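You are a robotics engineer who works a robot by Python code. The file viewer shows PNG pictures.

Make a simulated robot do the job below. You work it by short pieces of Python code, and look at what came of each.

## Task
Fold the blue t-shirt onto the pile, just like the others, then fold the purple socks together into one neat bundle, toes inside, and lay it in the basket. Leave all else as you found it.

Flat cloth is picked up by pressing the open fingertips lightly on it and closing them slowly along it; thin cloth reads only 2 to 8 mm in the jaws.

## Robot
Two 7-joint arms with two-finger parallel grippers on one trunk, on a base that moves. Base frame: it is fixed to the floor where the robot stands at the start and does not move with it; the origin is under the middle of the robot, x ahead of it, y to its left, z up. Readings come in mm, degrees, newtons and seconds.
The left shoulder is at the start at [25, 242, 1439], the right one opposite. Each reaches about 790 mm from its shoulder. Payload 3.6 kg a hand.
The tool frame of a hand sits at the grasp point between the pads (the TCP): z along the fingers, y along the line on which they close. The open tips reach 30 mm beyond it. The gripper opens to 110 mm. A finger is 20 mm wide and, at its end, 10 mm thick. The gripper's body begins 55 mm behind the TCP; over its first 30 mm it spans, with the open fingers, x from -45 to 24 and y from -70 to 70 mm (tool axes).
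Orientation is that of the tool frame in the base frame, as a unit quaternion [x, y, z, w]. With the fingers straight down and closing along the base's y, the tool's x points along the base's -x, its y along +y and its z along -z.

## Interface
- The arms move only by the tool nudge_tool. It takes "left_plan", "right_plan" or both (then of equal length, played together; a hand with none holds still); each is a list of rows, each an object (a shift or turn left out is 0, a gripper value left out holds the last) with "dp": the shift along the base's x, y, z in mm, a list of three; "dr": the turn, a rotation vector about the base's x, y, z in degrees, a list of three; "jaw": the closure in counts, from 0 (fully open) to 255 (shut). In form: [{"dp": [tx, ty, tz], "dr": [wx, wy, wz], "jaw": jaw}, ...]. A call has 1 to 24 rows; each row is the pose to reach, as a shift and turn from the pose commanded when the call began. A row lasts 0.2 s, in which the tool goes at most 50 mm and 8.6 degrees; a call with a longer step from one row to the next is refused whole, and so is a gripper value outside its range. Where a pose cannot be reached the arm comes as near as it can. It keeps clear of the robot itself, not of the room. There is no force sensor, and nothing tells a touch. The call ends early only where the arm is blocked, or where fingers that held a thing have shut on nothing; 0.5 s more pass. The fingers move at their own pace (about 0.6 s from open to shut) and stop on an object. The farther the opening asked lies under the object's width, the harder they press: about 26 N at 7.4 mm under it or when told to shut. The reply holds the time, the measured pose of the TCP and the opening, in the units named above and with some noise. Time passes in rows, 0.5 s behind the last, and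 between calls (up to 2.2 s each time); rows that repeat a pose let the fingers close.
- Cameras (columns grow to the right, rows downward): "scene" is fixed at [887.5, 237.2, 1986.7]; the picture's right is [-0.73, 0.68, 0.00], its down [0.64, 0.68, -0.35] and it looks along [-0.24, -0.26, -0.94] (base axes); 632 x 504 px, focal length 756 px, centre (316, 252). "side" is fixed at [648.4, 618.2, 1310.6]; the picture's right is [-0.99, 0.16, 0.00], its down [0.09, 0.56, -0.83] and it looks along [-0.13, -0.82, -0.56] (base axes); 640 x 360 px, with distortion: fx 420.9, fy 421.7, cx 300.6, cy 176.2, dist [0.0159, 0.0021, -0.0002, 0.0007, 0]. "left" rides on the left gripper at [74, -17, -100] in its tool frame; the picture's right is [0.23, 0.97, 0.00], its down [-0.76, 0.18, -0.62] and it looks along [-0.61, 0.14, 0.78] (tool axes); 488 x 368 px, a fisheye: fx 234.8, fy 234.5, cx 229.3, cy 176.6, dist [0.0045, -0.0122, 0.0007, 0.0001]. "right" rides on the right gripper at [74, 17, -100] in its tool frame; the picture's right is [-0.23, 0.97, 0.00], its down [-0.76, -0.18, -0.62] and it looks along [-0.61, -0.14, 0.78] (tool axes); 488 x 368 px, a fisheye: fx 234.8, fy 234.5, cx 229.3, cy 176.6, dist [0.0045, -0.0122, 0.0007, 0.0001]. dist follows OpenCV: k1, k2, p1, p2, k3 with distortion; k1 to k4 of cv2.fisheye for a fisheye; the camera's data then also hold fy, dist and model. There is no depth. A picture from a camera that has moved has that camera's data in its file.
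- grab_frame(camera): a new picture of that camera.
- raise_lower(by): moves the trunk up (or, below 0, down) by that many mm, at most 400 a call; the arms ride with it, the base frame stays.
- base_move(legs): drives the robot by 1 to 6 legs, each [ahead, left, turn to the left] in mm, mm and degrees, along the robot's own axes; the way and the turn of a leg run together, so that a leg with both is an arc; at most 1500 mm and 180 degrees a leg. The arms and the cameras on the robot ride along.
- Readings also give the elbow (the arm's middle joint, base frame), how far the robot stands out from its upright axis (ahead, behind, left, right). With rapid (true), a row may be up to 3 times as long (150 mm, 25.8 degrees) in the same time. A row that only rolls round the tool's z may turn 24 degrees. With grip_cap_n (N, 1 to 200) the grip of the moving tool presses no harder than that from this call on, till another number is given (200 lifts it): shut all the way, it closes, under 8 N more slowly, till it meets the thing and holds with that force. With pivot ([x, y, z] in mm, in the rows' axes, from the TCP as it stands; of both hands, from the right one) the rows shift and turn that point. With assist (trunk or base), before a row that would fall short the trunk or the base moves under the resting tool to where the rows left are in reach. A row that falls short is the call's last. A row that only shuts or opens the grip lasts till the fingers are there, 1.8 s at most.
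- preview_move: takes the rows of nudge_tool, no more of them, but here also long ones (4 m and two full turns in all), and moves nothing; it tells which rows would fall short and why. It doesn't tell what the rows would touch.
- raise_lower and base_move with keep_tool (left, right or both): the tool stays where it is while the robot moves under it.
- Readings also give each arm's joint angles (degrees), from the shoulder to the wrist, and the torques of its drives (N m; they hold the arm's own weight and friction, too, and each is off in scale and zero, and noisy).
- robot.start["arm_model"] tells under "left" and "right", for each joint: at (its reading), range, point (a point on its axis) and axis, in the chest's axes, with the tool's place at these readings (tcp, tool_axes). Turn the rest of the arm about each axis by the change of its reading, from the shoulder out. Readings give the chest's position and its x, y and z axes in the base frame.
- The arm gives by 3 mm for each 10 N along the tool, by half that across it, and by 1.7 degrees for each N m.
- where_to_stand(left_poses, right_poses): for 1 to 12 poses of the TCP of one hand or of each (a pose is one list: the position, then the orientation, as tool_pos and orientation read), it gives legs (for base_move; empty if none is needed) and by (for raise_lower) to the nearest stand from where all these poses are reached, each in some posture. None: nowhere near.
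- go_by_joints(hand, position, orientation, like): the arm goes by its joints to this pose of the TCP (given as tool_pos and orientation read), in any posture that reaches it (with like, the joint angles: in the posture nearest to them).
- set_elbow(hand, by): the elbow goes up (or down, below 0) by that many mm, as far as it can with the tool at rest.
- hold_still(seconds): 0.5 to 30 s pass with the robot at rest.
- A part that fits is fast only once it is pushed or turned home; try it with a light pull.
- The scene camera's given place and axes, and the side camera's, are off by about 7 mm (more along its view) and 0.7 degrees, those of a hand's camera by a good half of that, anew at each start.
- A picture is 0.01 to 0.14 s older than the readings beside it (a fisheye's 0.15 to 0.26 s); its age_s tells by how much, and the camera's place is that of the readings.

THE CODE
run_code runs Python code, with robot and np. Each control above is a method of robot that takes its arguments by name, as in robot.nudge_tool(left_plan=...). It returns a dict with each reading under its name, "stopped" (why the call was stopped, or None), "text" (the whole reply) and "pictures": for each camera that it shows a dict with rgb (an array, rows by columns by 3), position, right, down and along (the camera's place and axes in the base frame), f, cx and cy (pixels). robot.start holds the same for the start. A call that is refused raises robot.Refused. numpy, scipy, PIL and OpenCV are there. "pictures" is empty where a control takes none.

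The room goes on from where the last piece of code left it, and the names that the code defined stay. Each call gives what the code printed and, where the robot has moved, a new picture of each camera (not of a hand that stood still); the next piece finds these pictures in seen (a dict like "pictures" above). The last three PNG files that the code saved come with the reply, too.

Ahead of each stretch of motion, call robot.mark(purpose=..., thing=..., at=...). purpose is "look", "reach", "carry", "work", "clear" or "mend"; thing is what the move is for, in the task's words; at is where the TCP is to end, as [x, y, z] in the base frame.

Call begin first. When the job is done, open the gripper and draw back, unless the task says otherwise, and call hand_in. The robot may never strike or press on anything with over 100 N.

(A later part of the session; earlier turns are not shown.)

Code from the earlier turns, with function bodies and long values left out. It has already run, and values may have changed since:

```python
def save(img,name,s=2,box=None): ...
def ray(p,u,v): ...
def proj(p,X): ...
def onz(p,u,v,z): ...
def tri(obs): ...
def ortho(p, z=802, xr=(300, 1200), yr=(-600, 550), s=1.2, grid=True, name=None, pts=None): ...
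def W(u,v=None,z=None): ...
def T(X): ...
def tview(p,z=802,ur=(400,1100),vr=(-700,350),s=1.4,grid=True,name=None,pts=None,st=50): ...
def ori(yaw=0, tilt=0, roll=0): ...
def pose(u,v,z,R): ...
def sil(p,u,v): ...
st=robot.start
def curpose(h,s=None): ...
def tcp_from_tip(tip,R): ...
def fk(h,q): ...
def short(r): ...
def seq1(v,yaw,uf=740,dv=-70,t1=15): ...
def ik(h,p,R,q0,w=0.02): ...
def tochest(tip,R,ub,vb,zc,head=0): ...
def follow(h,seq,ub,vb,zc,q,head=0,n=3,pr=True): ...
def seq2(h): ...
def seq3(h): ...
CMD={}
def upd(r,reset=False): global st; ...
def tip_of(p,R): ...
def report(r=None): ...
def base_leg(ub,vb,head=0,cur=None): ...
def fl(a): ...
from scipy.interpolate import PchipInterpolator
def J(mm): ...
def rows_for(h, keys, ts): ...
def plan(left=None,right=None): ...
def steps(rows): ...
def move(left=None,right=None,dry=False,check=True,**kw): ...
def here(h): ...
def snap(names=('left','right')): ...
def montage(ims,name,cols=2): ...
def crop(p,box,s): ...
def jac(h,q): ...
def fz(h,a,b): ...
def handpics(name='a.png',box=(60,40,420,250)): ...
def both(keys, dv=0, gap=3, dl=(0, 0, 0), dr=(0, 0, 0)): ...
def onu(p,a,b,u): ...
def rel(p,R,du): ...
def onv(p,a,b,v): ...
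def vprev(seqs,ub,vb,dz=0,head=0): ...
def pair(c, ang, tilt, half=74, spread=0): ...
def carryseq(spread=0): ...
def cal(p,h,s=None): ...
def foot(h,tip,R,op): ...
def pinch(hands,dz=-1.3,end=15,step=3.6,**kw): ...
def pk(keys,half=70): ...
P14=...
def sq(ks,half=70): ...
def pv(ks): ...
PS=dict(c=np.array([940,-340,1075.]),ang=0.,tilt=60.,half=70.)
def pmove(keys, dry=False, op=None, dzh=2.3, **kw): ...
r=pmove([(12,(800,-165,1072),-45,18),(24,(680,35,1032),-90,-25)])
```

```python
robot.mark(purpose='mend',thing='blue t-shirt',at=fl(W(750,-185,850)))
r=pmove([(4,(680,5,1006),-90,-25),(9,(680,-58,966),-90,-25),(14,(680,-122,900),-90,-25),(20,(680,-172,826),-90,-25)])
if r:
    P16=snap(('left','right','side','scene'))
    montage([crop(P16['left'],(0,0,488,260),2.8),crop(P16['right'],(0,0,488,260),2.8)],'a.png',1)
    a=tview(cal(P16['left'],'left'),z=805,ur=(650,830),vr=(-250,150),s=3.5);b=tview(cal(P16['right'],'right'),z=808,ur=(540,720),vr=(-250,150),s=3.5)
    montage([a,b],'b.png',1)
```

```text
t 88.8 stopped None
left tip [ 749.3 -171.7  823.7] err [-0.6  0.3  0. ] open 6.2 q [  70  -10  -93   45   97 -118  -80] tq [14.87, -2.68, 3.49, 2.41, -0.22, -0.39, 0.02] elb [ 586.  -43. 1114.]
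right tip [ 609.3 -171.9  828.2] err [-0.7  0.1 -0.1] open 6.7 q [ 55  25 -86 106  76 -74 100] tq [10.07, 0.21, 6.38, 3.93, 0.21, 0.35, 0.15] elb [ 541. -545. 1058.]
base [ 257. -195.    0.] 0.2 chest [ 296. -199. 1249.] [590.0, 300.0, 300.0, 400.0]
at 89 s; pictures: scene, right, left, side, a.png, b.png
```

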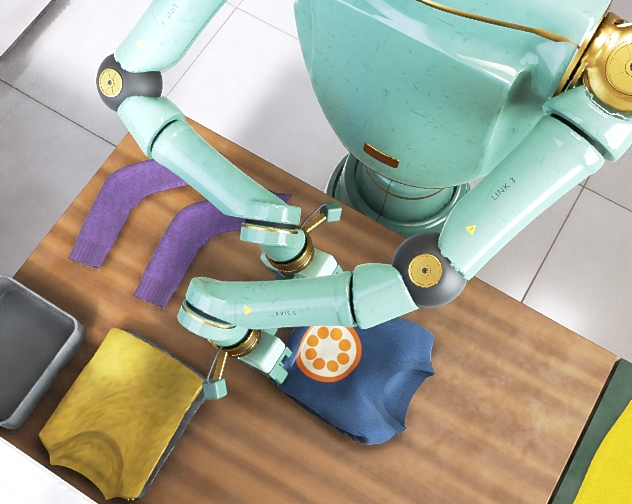

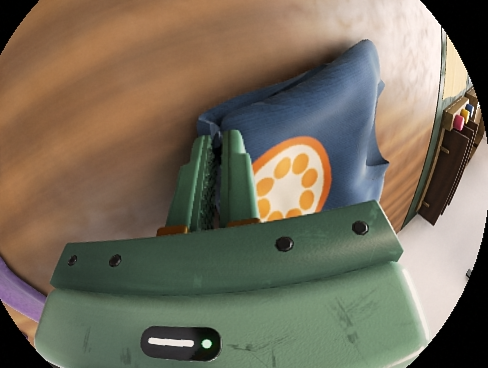

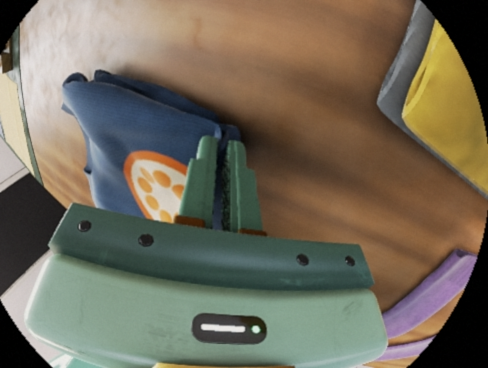

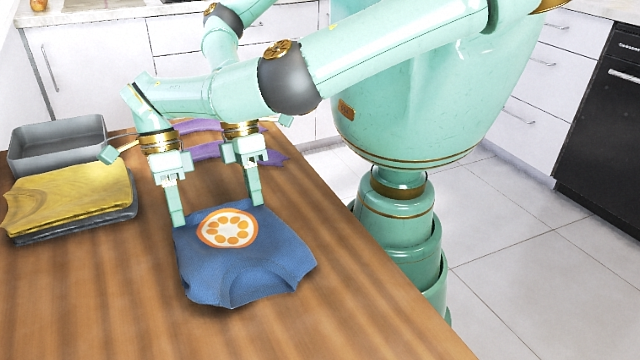

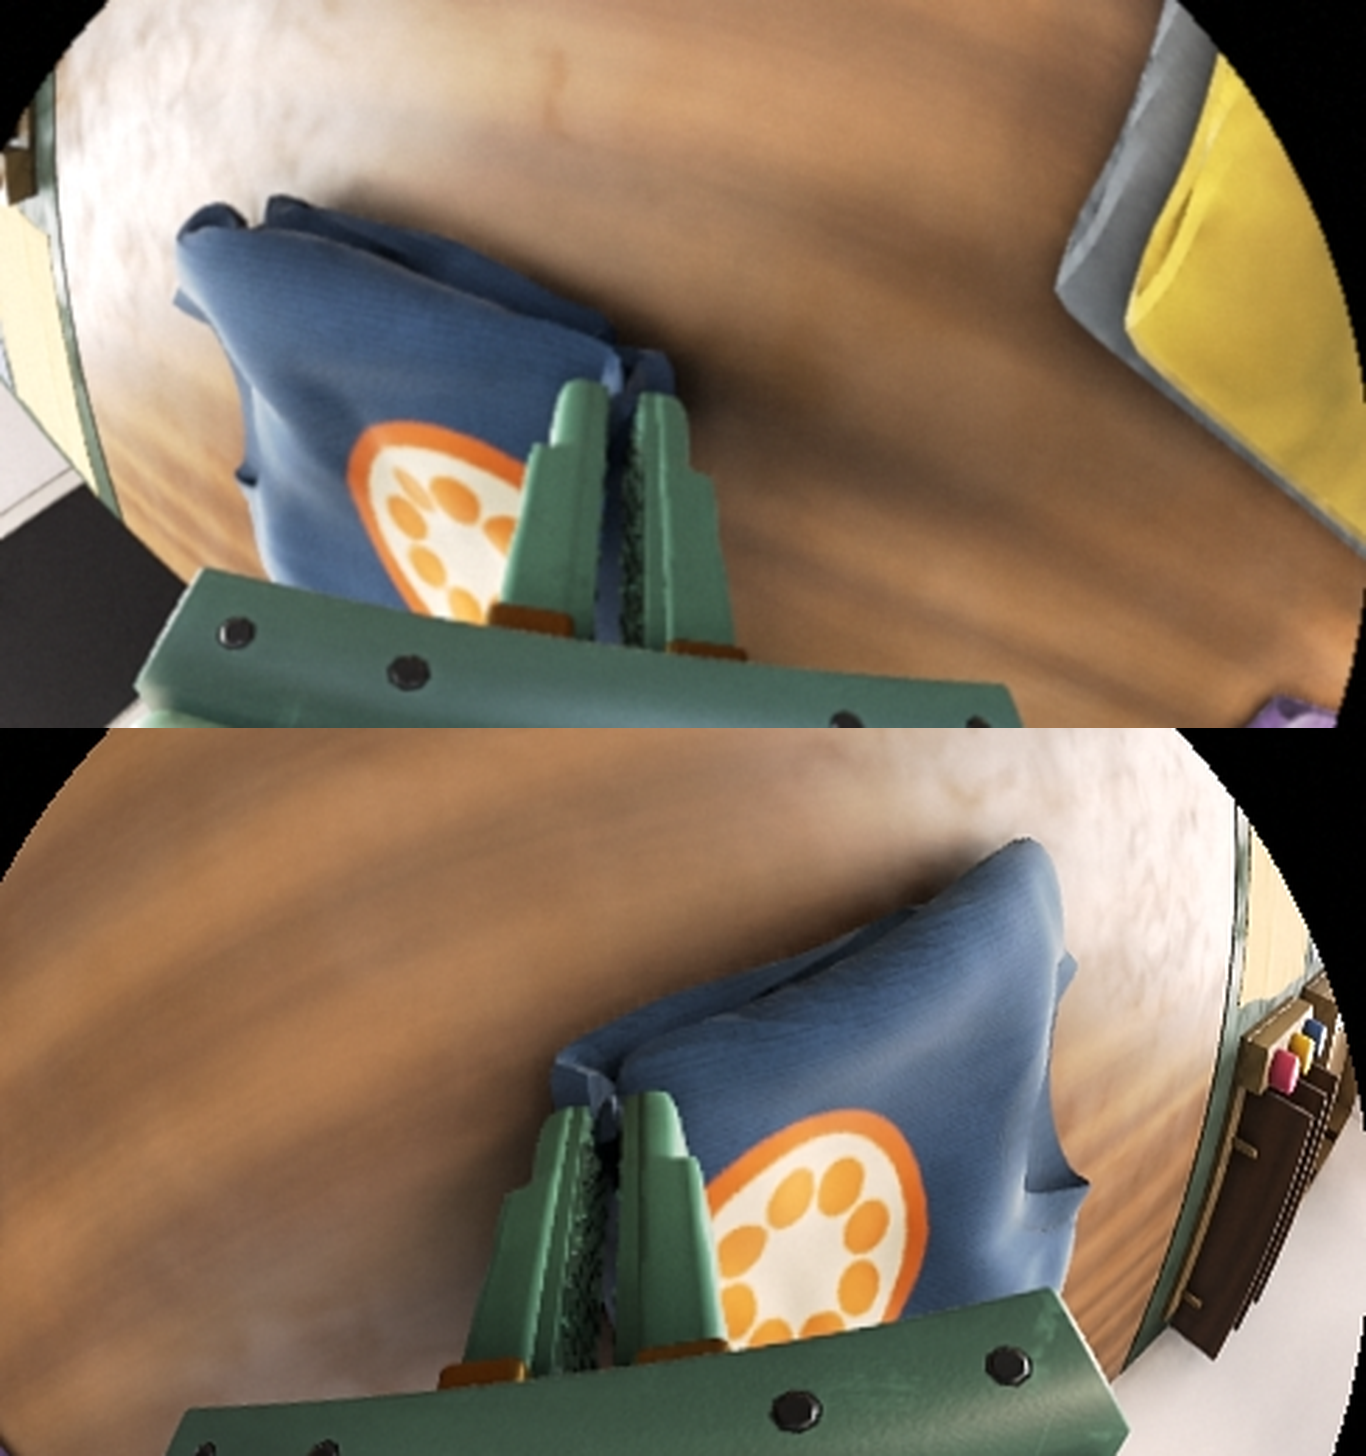

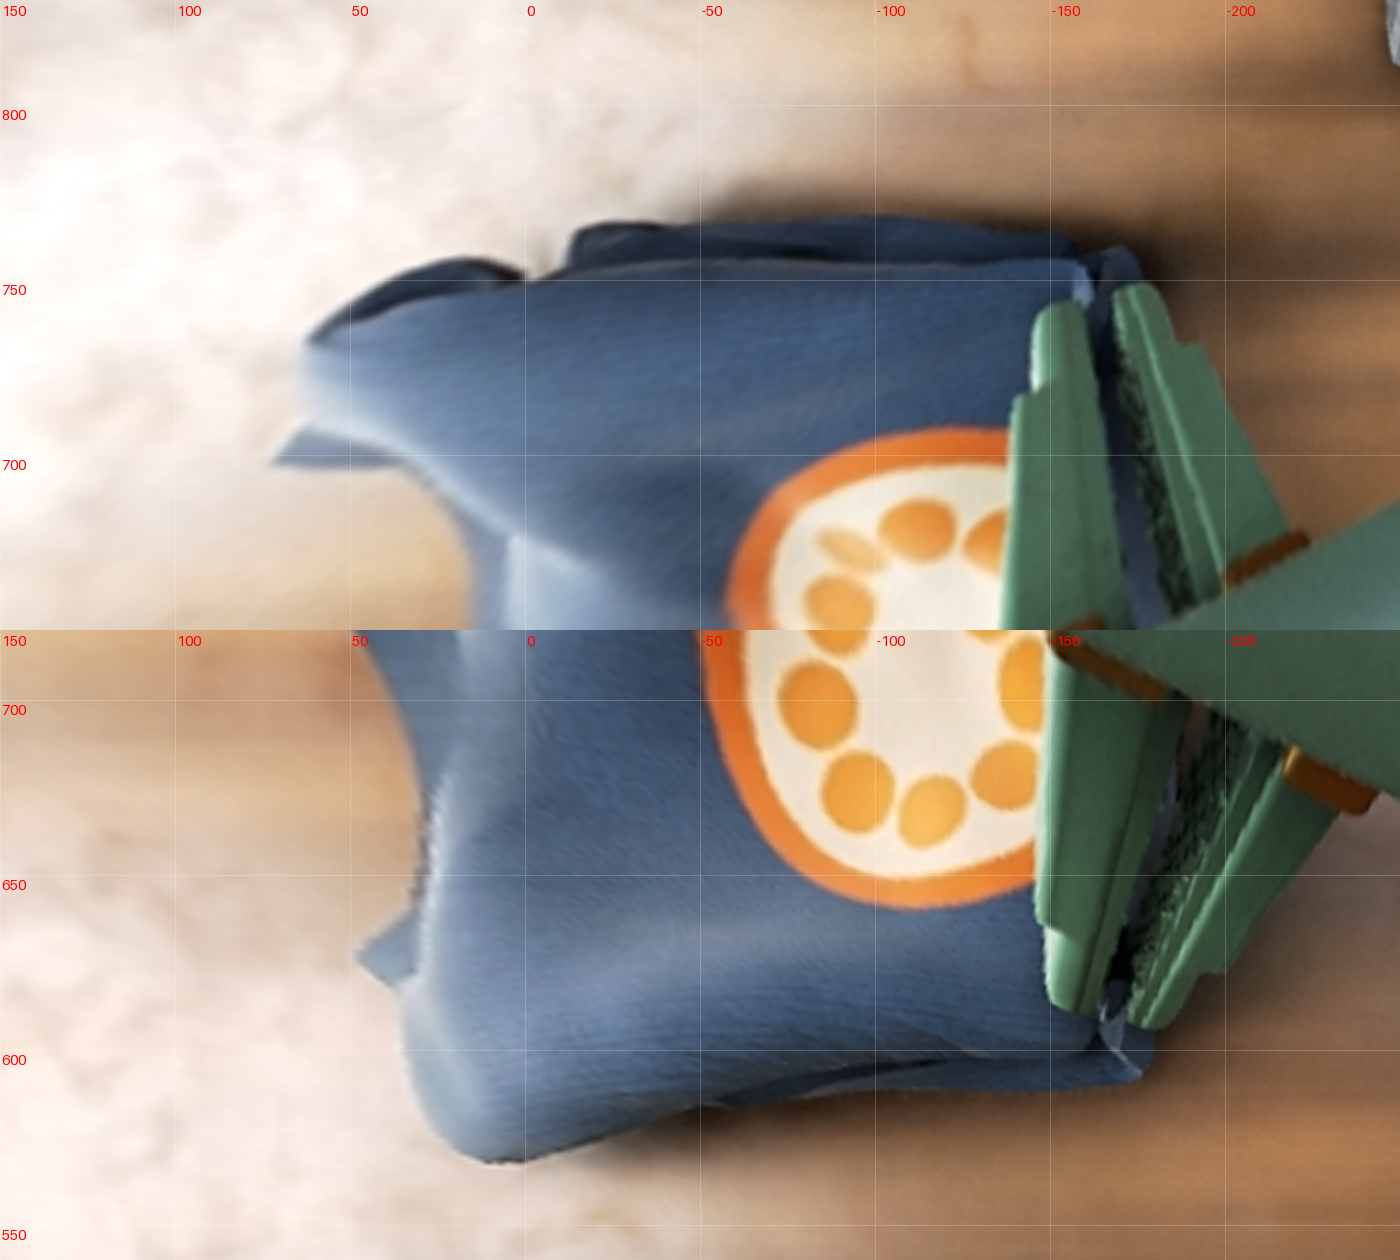

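```python
save(P16['side']['rgb'],'a.png',8,(150,170,340,330))
tview(P16['scene'],z=815,name='b.png',ur=(530,830),vr=(-250,100),s=4)
```

```text
at 89 s; pictures: a.png, b.png
```

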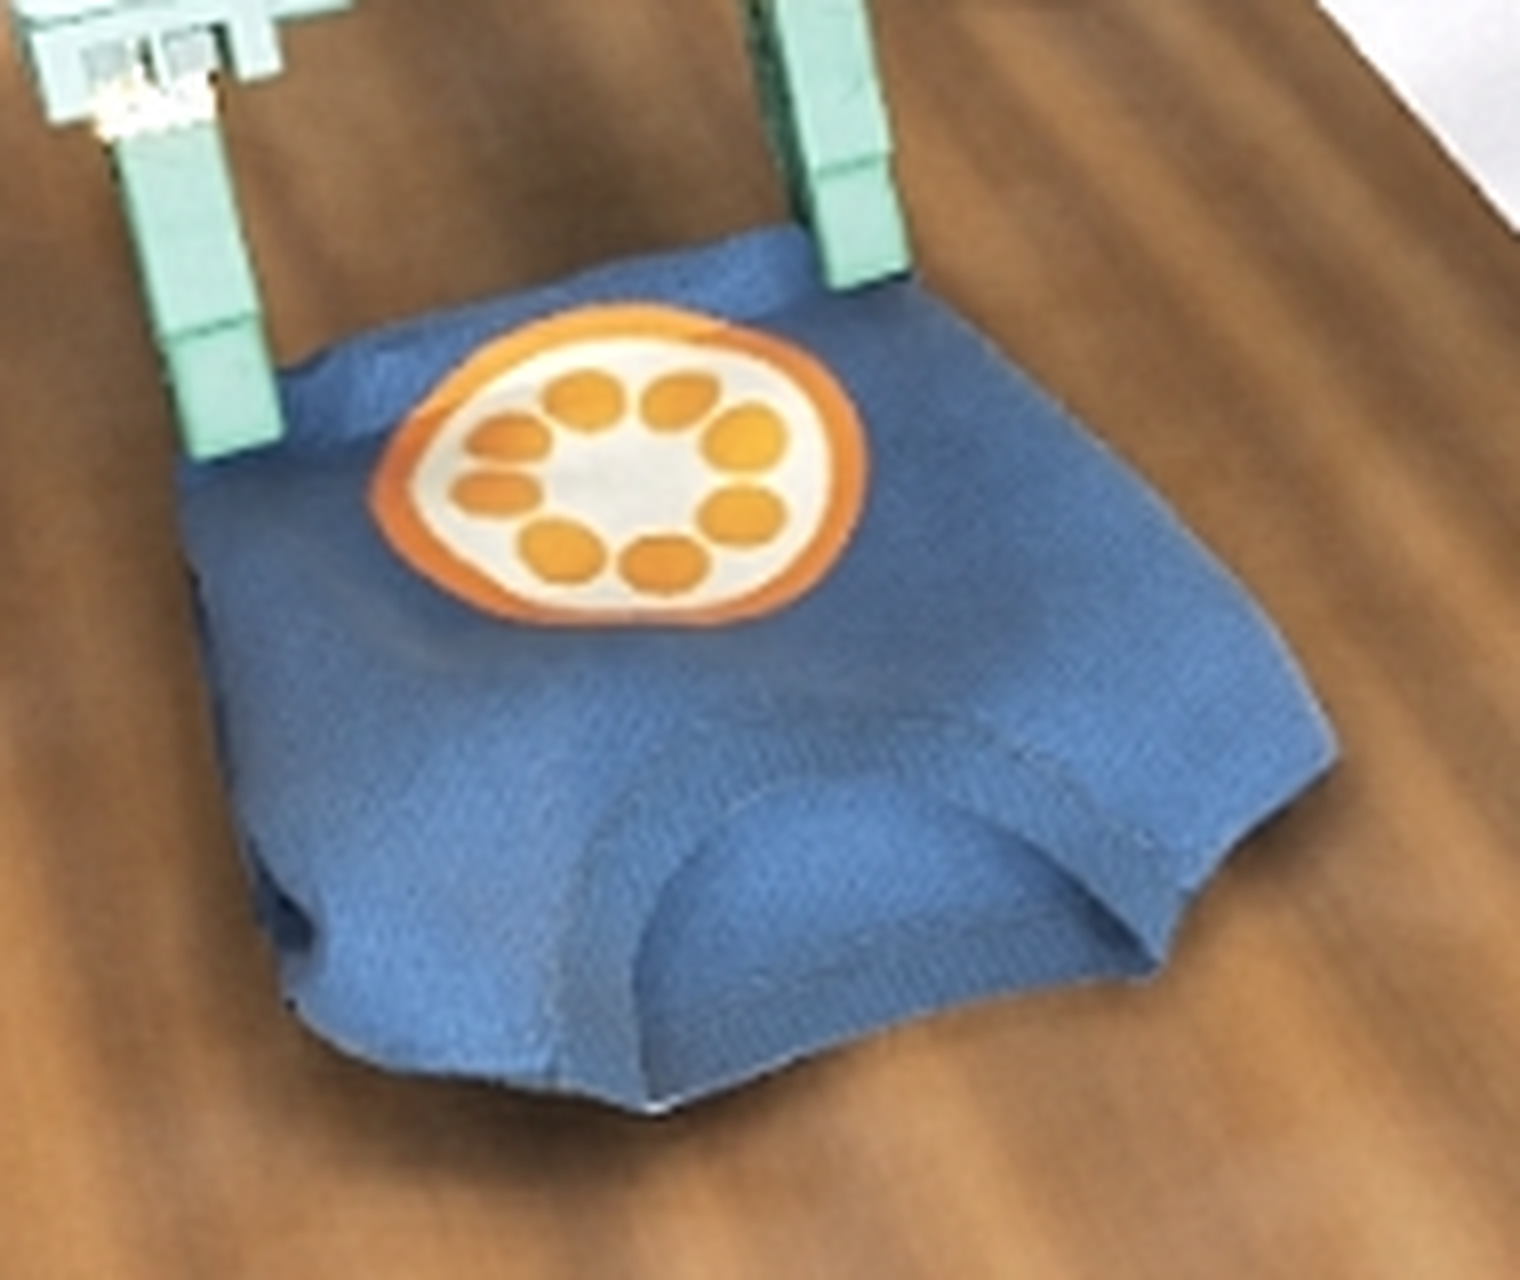

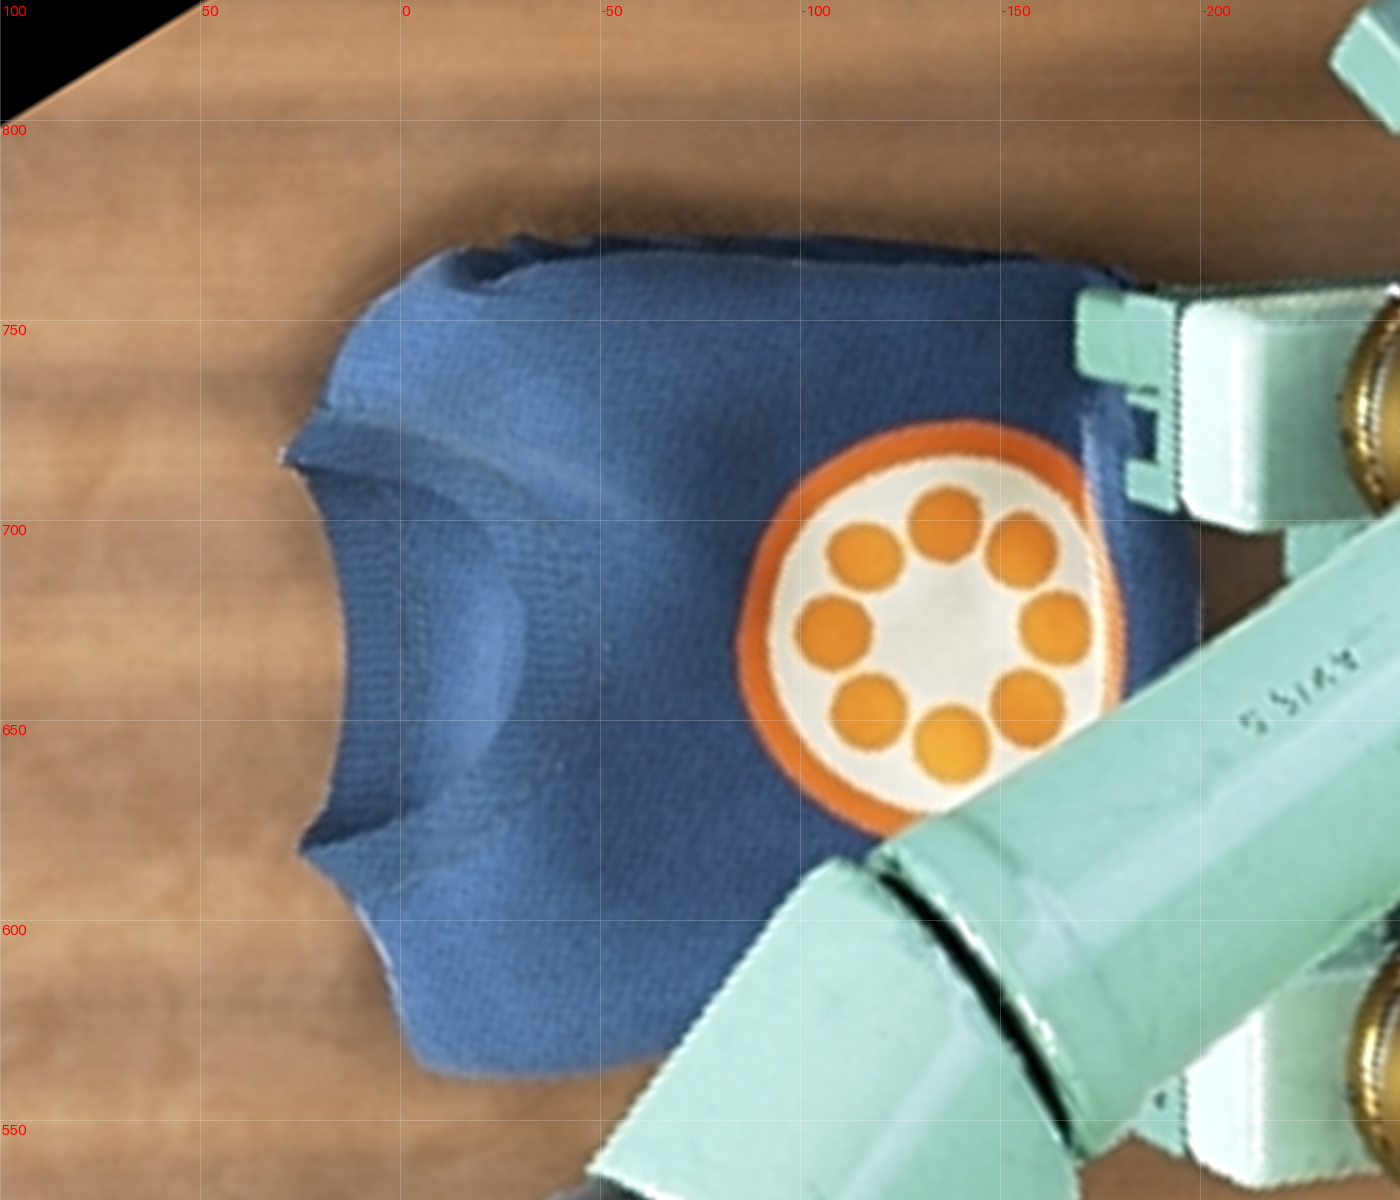

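```python
def sc(u,v,z): return (P16['scene'],)+tuple(proj(P16['scene'],W(u,v,z))[0])
for n,a,b in [('collar far',(715,30),(655,1110)),('collar near',(617,25),(1158,970)),('shoulder near',(563,-6),(1335,750)),('logo',(672,-137),(625,470)),('front neck',(672,-31),(850,775)),('back neck',(665,13),(930,1020)),('sh far',(768,-13),(285,1000))]:
    X,e=tri([sc(*a,815),(P16['side'],150+b[0]/8,170+b[1]/8)]); print(n,T(X).round(),e)
```

```text
collar far [715.  30. 818.] [0.0, 0.0]
collar near [615.  25. 801.] [1.1, 1.1]
shoulder near [562.  -6. 808.] [0.8, 0.8]
logo [ 672. -137.  818.] [0.4, 0.4]
front neck [665. -31. 818.] [7.6, 7.6]
back neck [659.  13. 795.] [1.2, 1.2]
sh far [770. -13. 828.] [0.4, 0.4]
at 89 s; pictures: none, as the robot has not moved
```

```python
def pvb(ks,ub,vb,dz=0,head=0,half=70): return short(vprev(sq(ks,half),ub,vb,dz,head))
for uc,vf in [(660,-235),(640,-250),(620,-260),(640,-270)]:
    vs=vf+172
    ks=[((uc,vf,822),-90,-18),((uc,vf-25,880),-90,-10),((uc,vs-30,880),-90,0),((uc,vs-30,805),-90,0),((uc,vs-30,900),-90,0),((uc+40,vs-60,900),0,0),((uc,vs-35,880),90,0),((uc,vs-35,808),90,0),((uc,vs-35,1020),90,0),((720,-250,1040),45,10),((790,-340,1020),0,20)]
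    print(uc,vf,pv(ks))
for ub,vb,dz,t in [(257,-195,0,45),(257,-195,0,55),(275,-340,0,30),(260,-340,0,35),(260,-300,0,40)]:
    print(ub,vb,t,pvb([((720,-200,1000),-45,10),((800,-340,1000),0,20),((880,-340,920),0,t),((955,-340,848),0,t),((930,-340,900),0,t)],ub,vb,dz))
```

```text
660 -235 every row is in reach
640 -250 every row is in reach
620 -260 every row is in reach
640 -270 every row is in reach
257 -195 45 left hand would fall short: row 4 (row 4: joint 2 at its end; short by 25.0 mm and 0.0 degrees; another posture of the arm reaches the last pose)
257 -195 55 left hand would fall short: row 4 (row 4: joint 2 at its end; short by 18.0 mm and 0.0 degrees; another posture of the arm reaches the last pose)
275 -340 30 every row is in reach
260 -340 35 every row is in reach
260 -300 40 every row is in reach
at 89 s; pictures: scene, side
```

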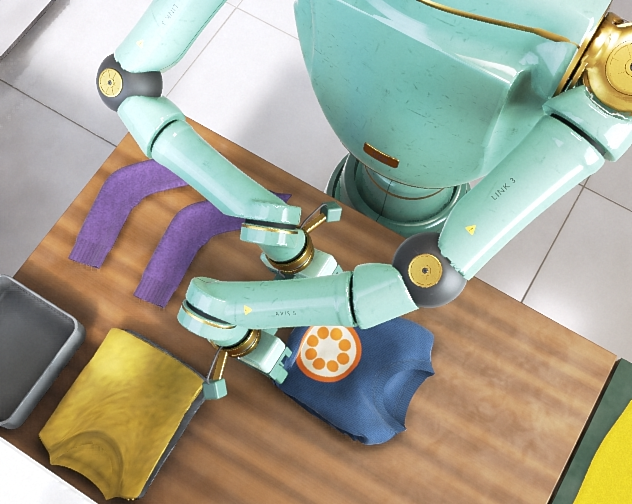

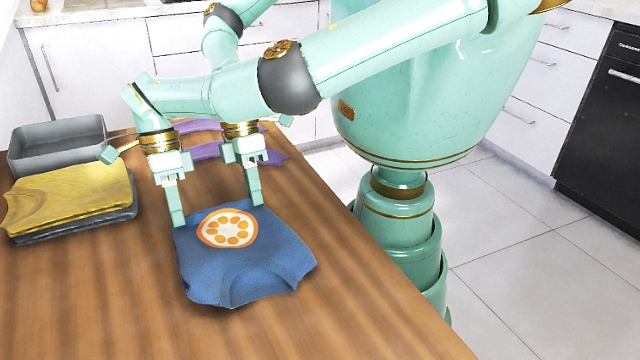

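```python
robot.mark(purpose='mend',thing='blue t-shirt',at=fl(W(735,-245,850)))
r=pmove([(8,(665,-235,822),-90,-20)])
if r:
    robot.mark(purpose='clear',thing='blue t-shirt',at=fl(W(735,-270,905)))
    r=pmove([(1,(665,-235,822),-90,-20),(4,(665,-246,836),-90,-18),(9,(665,-255,880),-90,-8)],op=([0,1,4,9],[0,26,26,34]))
    P17=snap(('left','right','side','scene'))
    save(P17['side']['rgb'],'a.png',8,(150,150,340,310))
    tview(P17['scene'],z=812,name='b.png',ur=(520,820),vr=(-320,30),s=4)
    montage([crop(P17['left'],(0,0,488,260),2.8),crop(P17['right'],(0,0,488,260),2.8)],'c.png',1)
```

```text
t 91.0 stopped None
left tip [ 734.2 -234.9  819.7] err [-0.9  0.2  0. ] open 6.2 q [  68  -20  -91   35   94 -111  -84] tq [13.08, -4.57, 2.73, 2.26, -0.22, -0.33, -0.08] elb [ 567.  -90. 1116.]
right tip [ 594.1 -234.5  824.4] err [-0.9  0.4  0.1] open 6.7 q [ 56  34 -88 114  77 -78 102] tq [9.24, 0.32, 5.97, 2.86, 0.23, 0.22, 0.09] elb [ 527. -589. 1071.]
base [ 257. -195.    0.] 0.2 chest [ 296. -199. 1249.] [580.0, 300.0, 310.0, 450.0]
t 93.3 stopped None
left tip [ 734.5 -254.8  878. ] err [-0.6  0.2  0.3] open 32.2 q [  72   -9  -84   58  100 -114  -75] tq [13.91, -3.56, 4.58, 2.79, 0.01, -0.28, -0.08] elb [ 596.  -33. 1129.]
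right tip [ 595.  -255.1  881.8] err [ 0.1 -0.1 -0.5] open 33.9 q [ 69  30 -91 120  92 -96 119] tq [10.05, -0.32, 6.86, 1.67, 0.27, 0.14, 0.13] elb [ 569. -573. 1120.]
base [ 257. -195.    0.] 0.2 chest [ 296. -199. 1249.] [580.0, 300.0, 300.0, 430.0]
at 93 s; pictures: scene, right, left, side, a.png, b.png, c.png
```

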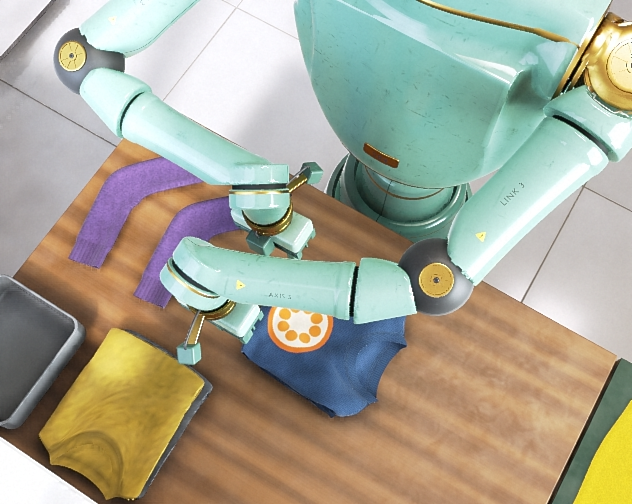

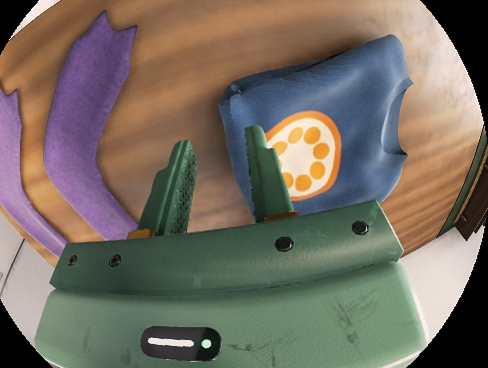

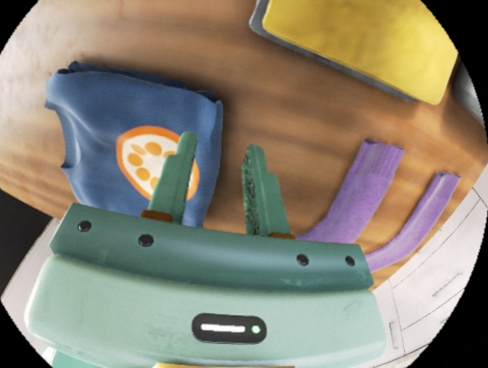

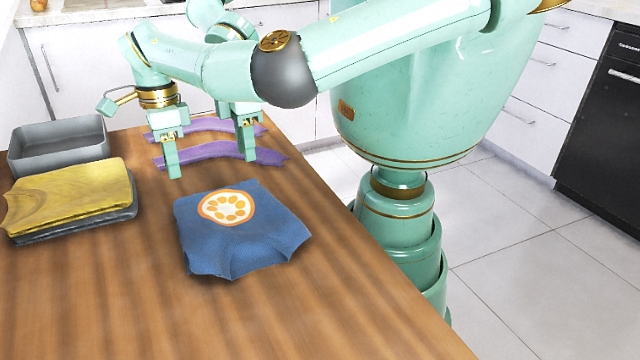

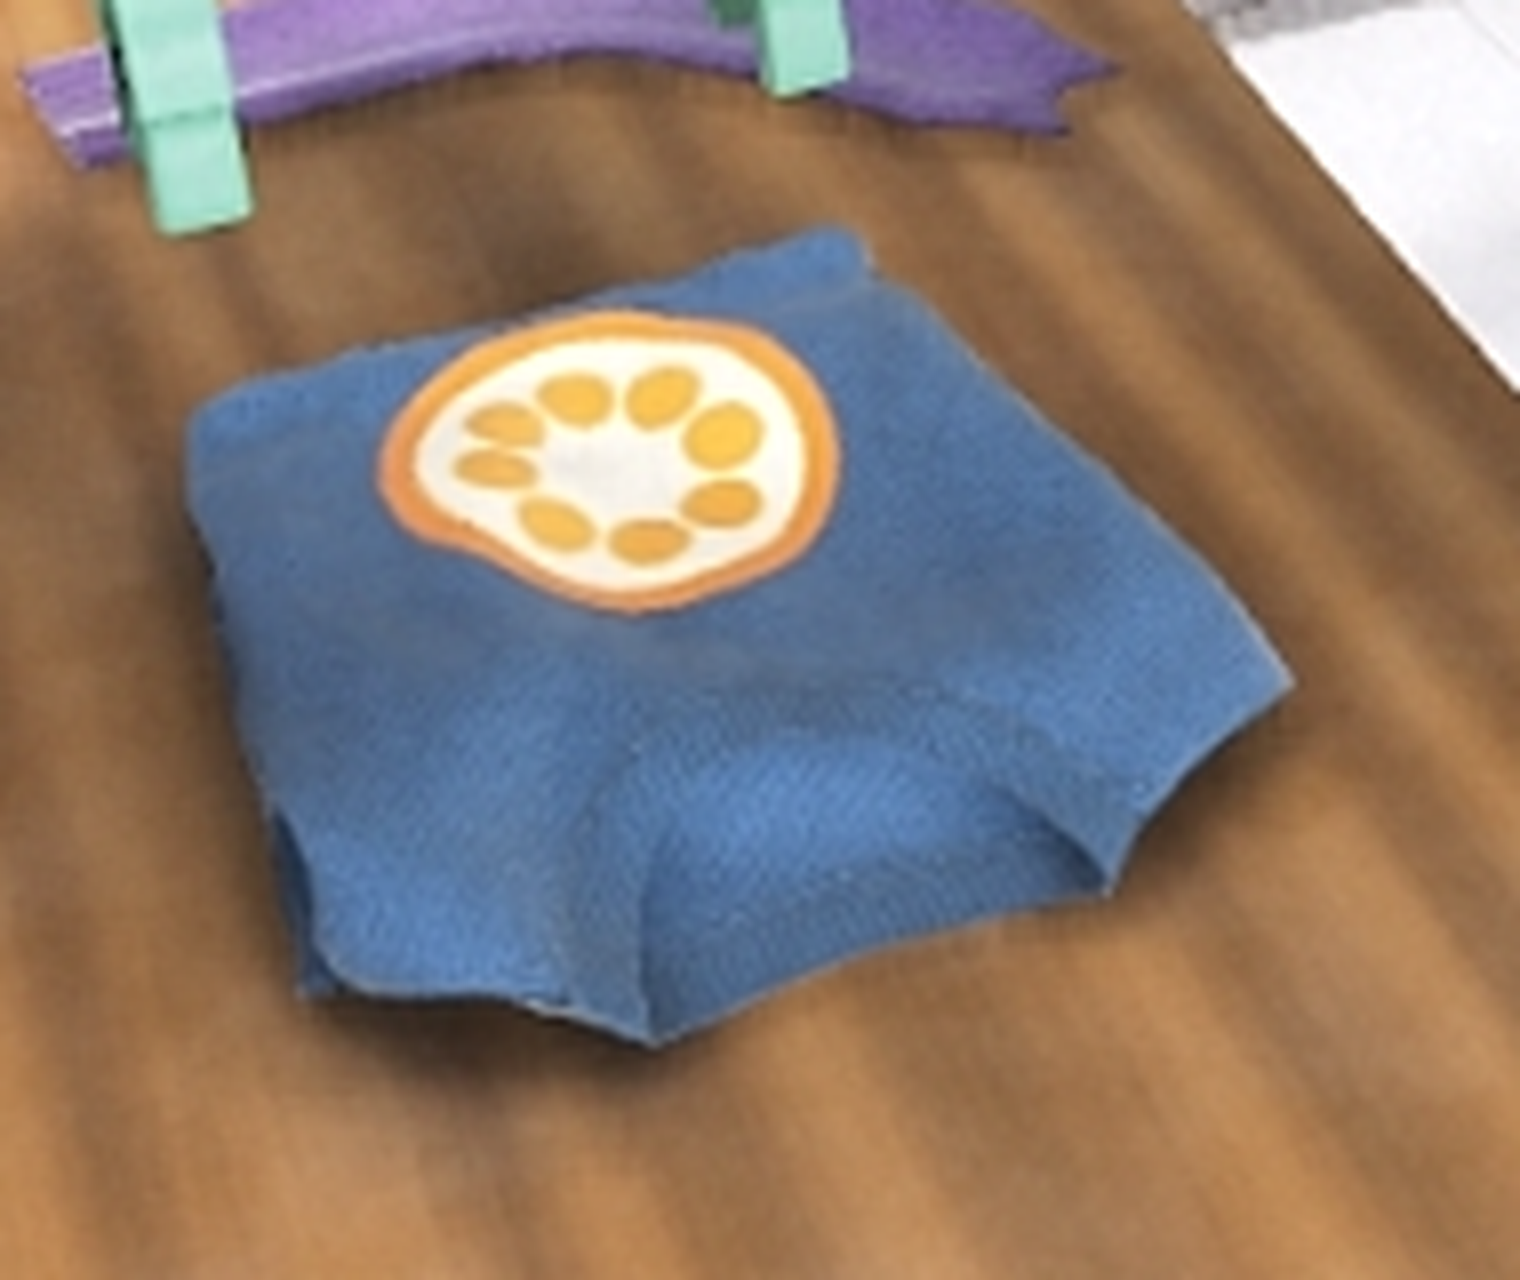

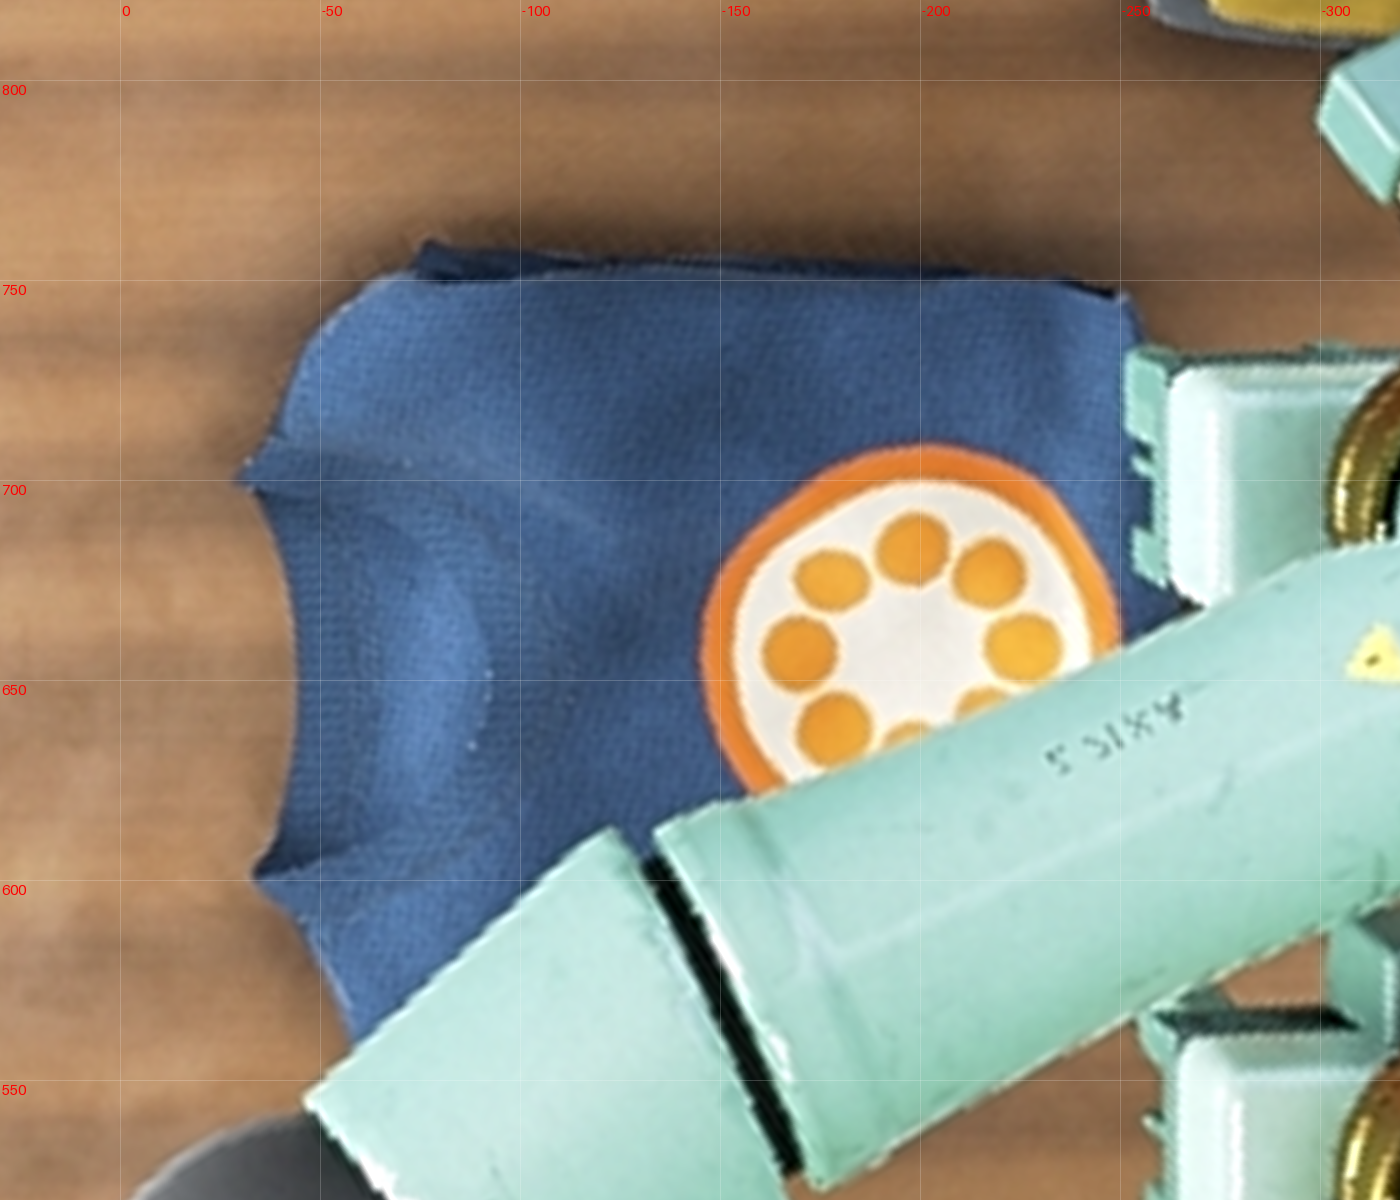

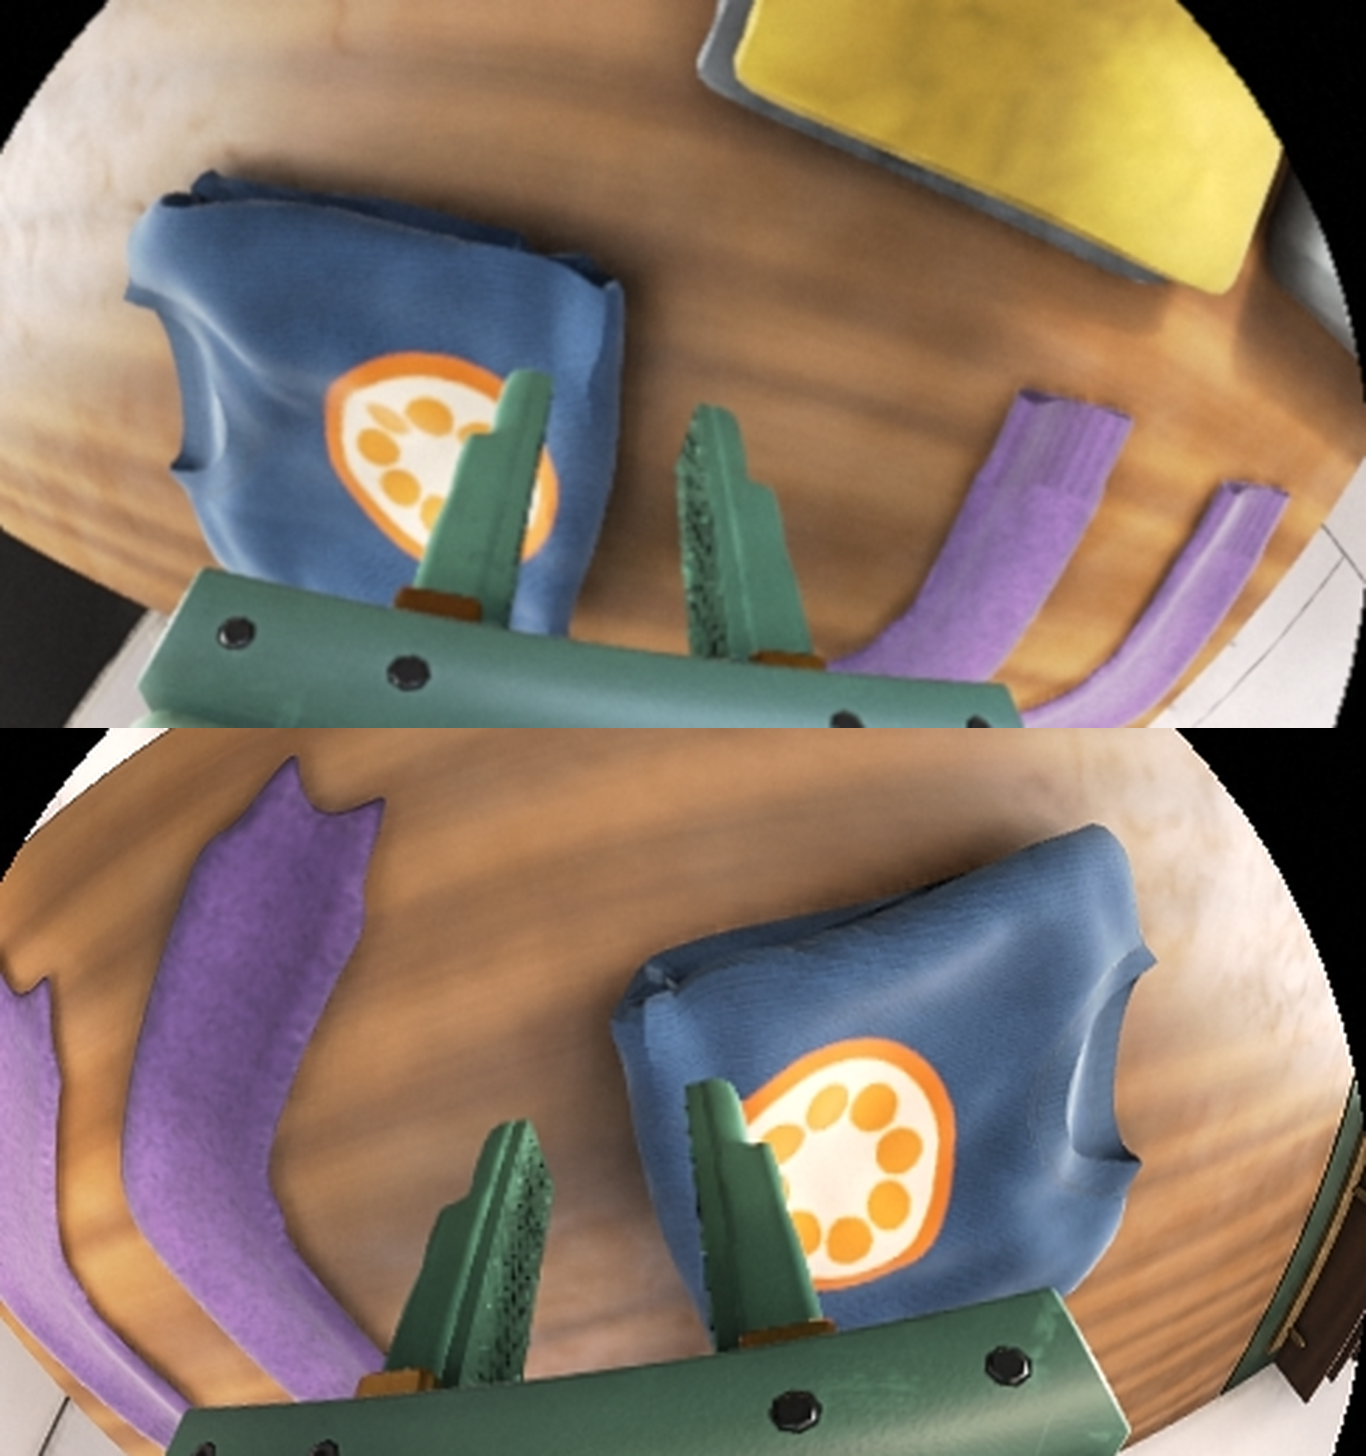

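```python
robot.mark(purpose='mend',thing='blue t-shirt',at=fl(W(782,-90,850)))
r=move(left=[(7,(775,-130,872),ori(-180),34),(12,(782,-88,828),ori(-180),34)],right=[(7,(535,-130,872),ori(0),34),(12,(520,-88,828),ori(0),34)])
if r:
    P18=snap(('left','right','side','scene'))
    a=tview(cal(P18['left'],'left'),z=812,ur=(660,820),vr=(-290,30),s=4,pts=foot('left',here('left'),CMD['left'][1],34));b=tview(cal(P18['right'],'right'),z=810,ur=(490,650),vr=(-290,30),s=4,pts=foot('right',here('right'),CMD['right'][1],34))
    montage([a,b],'a.png',1)
    montage([crop(P18['left'],(0,0,488,260),2.8),crop(P18['right'],(0,0,488,260),2.8)],'c.png',1)
```

```text
t 96.2 stopped None
left tip [781.8 -88.2 827.7] err [-0.3 -0.2 -0.3] open 32.2 q [  64   19  -76   71   92 -100  -98] tq [14.38, -0.82, 5.12, 3.18, -0.08, -0.12, -0.03] elb [ 580.  116. 1094.]
right tip [518.9 -87.9 827.6] err [-1.   0.1 -0.4] open 33.9 q [  65   -8 -103   94   92 -103  138] tq [8.1, -3.48, 7.08, 2.92, 0.07, 0.09, 0.14] elb [ 575. -369. 1088.]
base [ 257. -195.    0.] 0.2 chest [ 297. -199. 1248.] [620.0, 300.0, 390.0, 300.0]
at 96 s; pictures: scene, right, left, side, a.png, c.png
```

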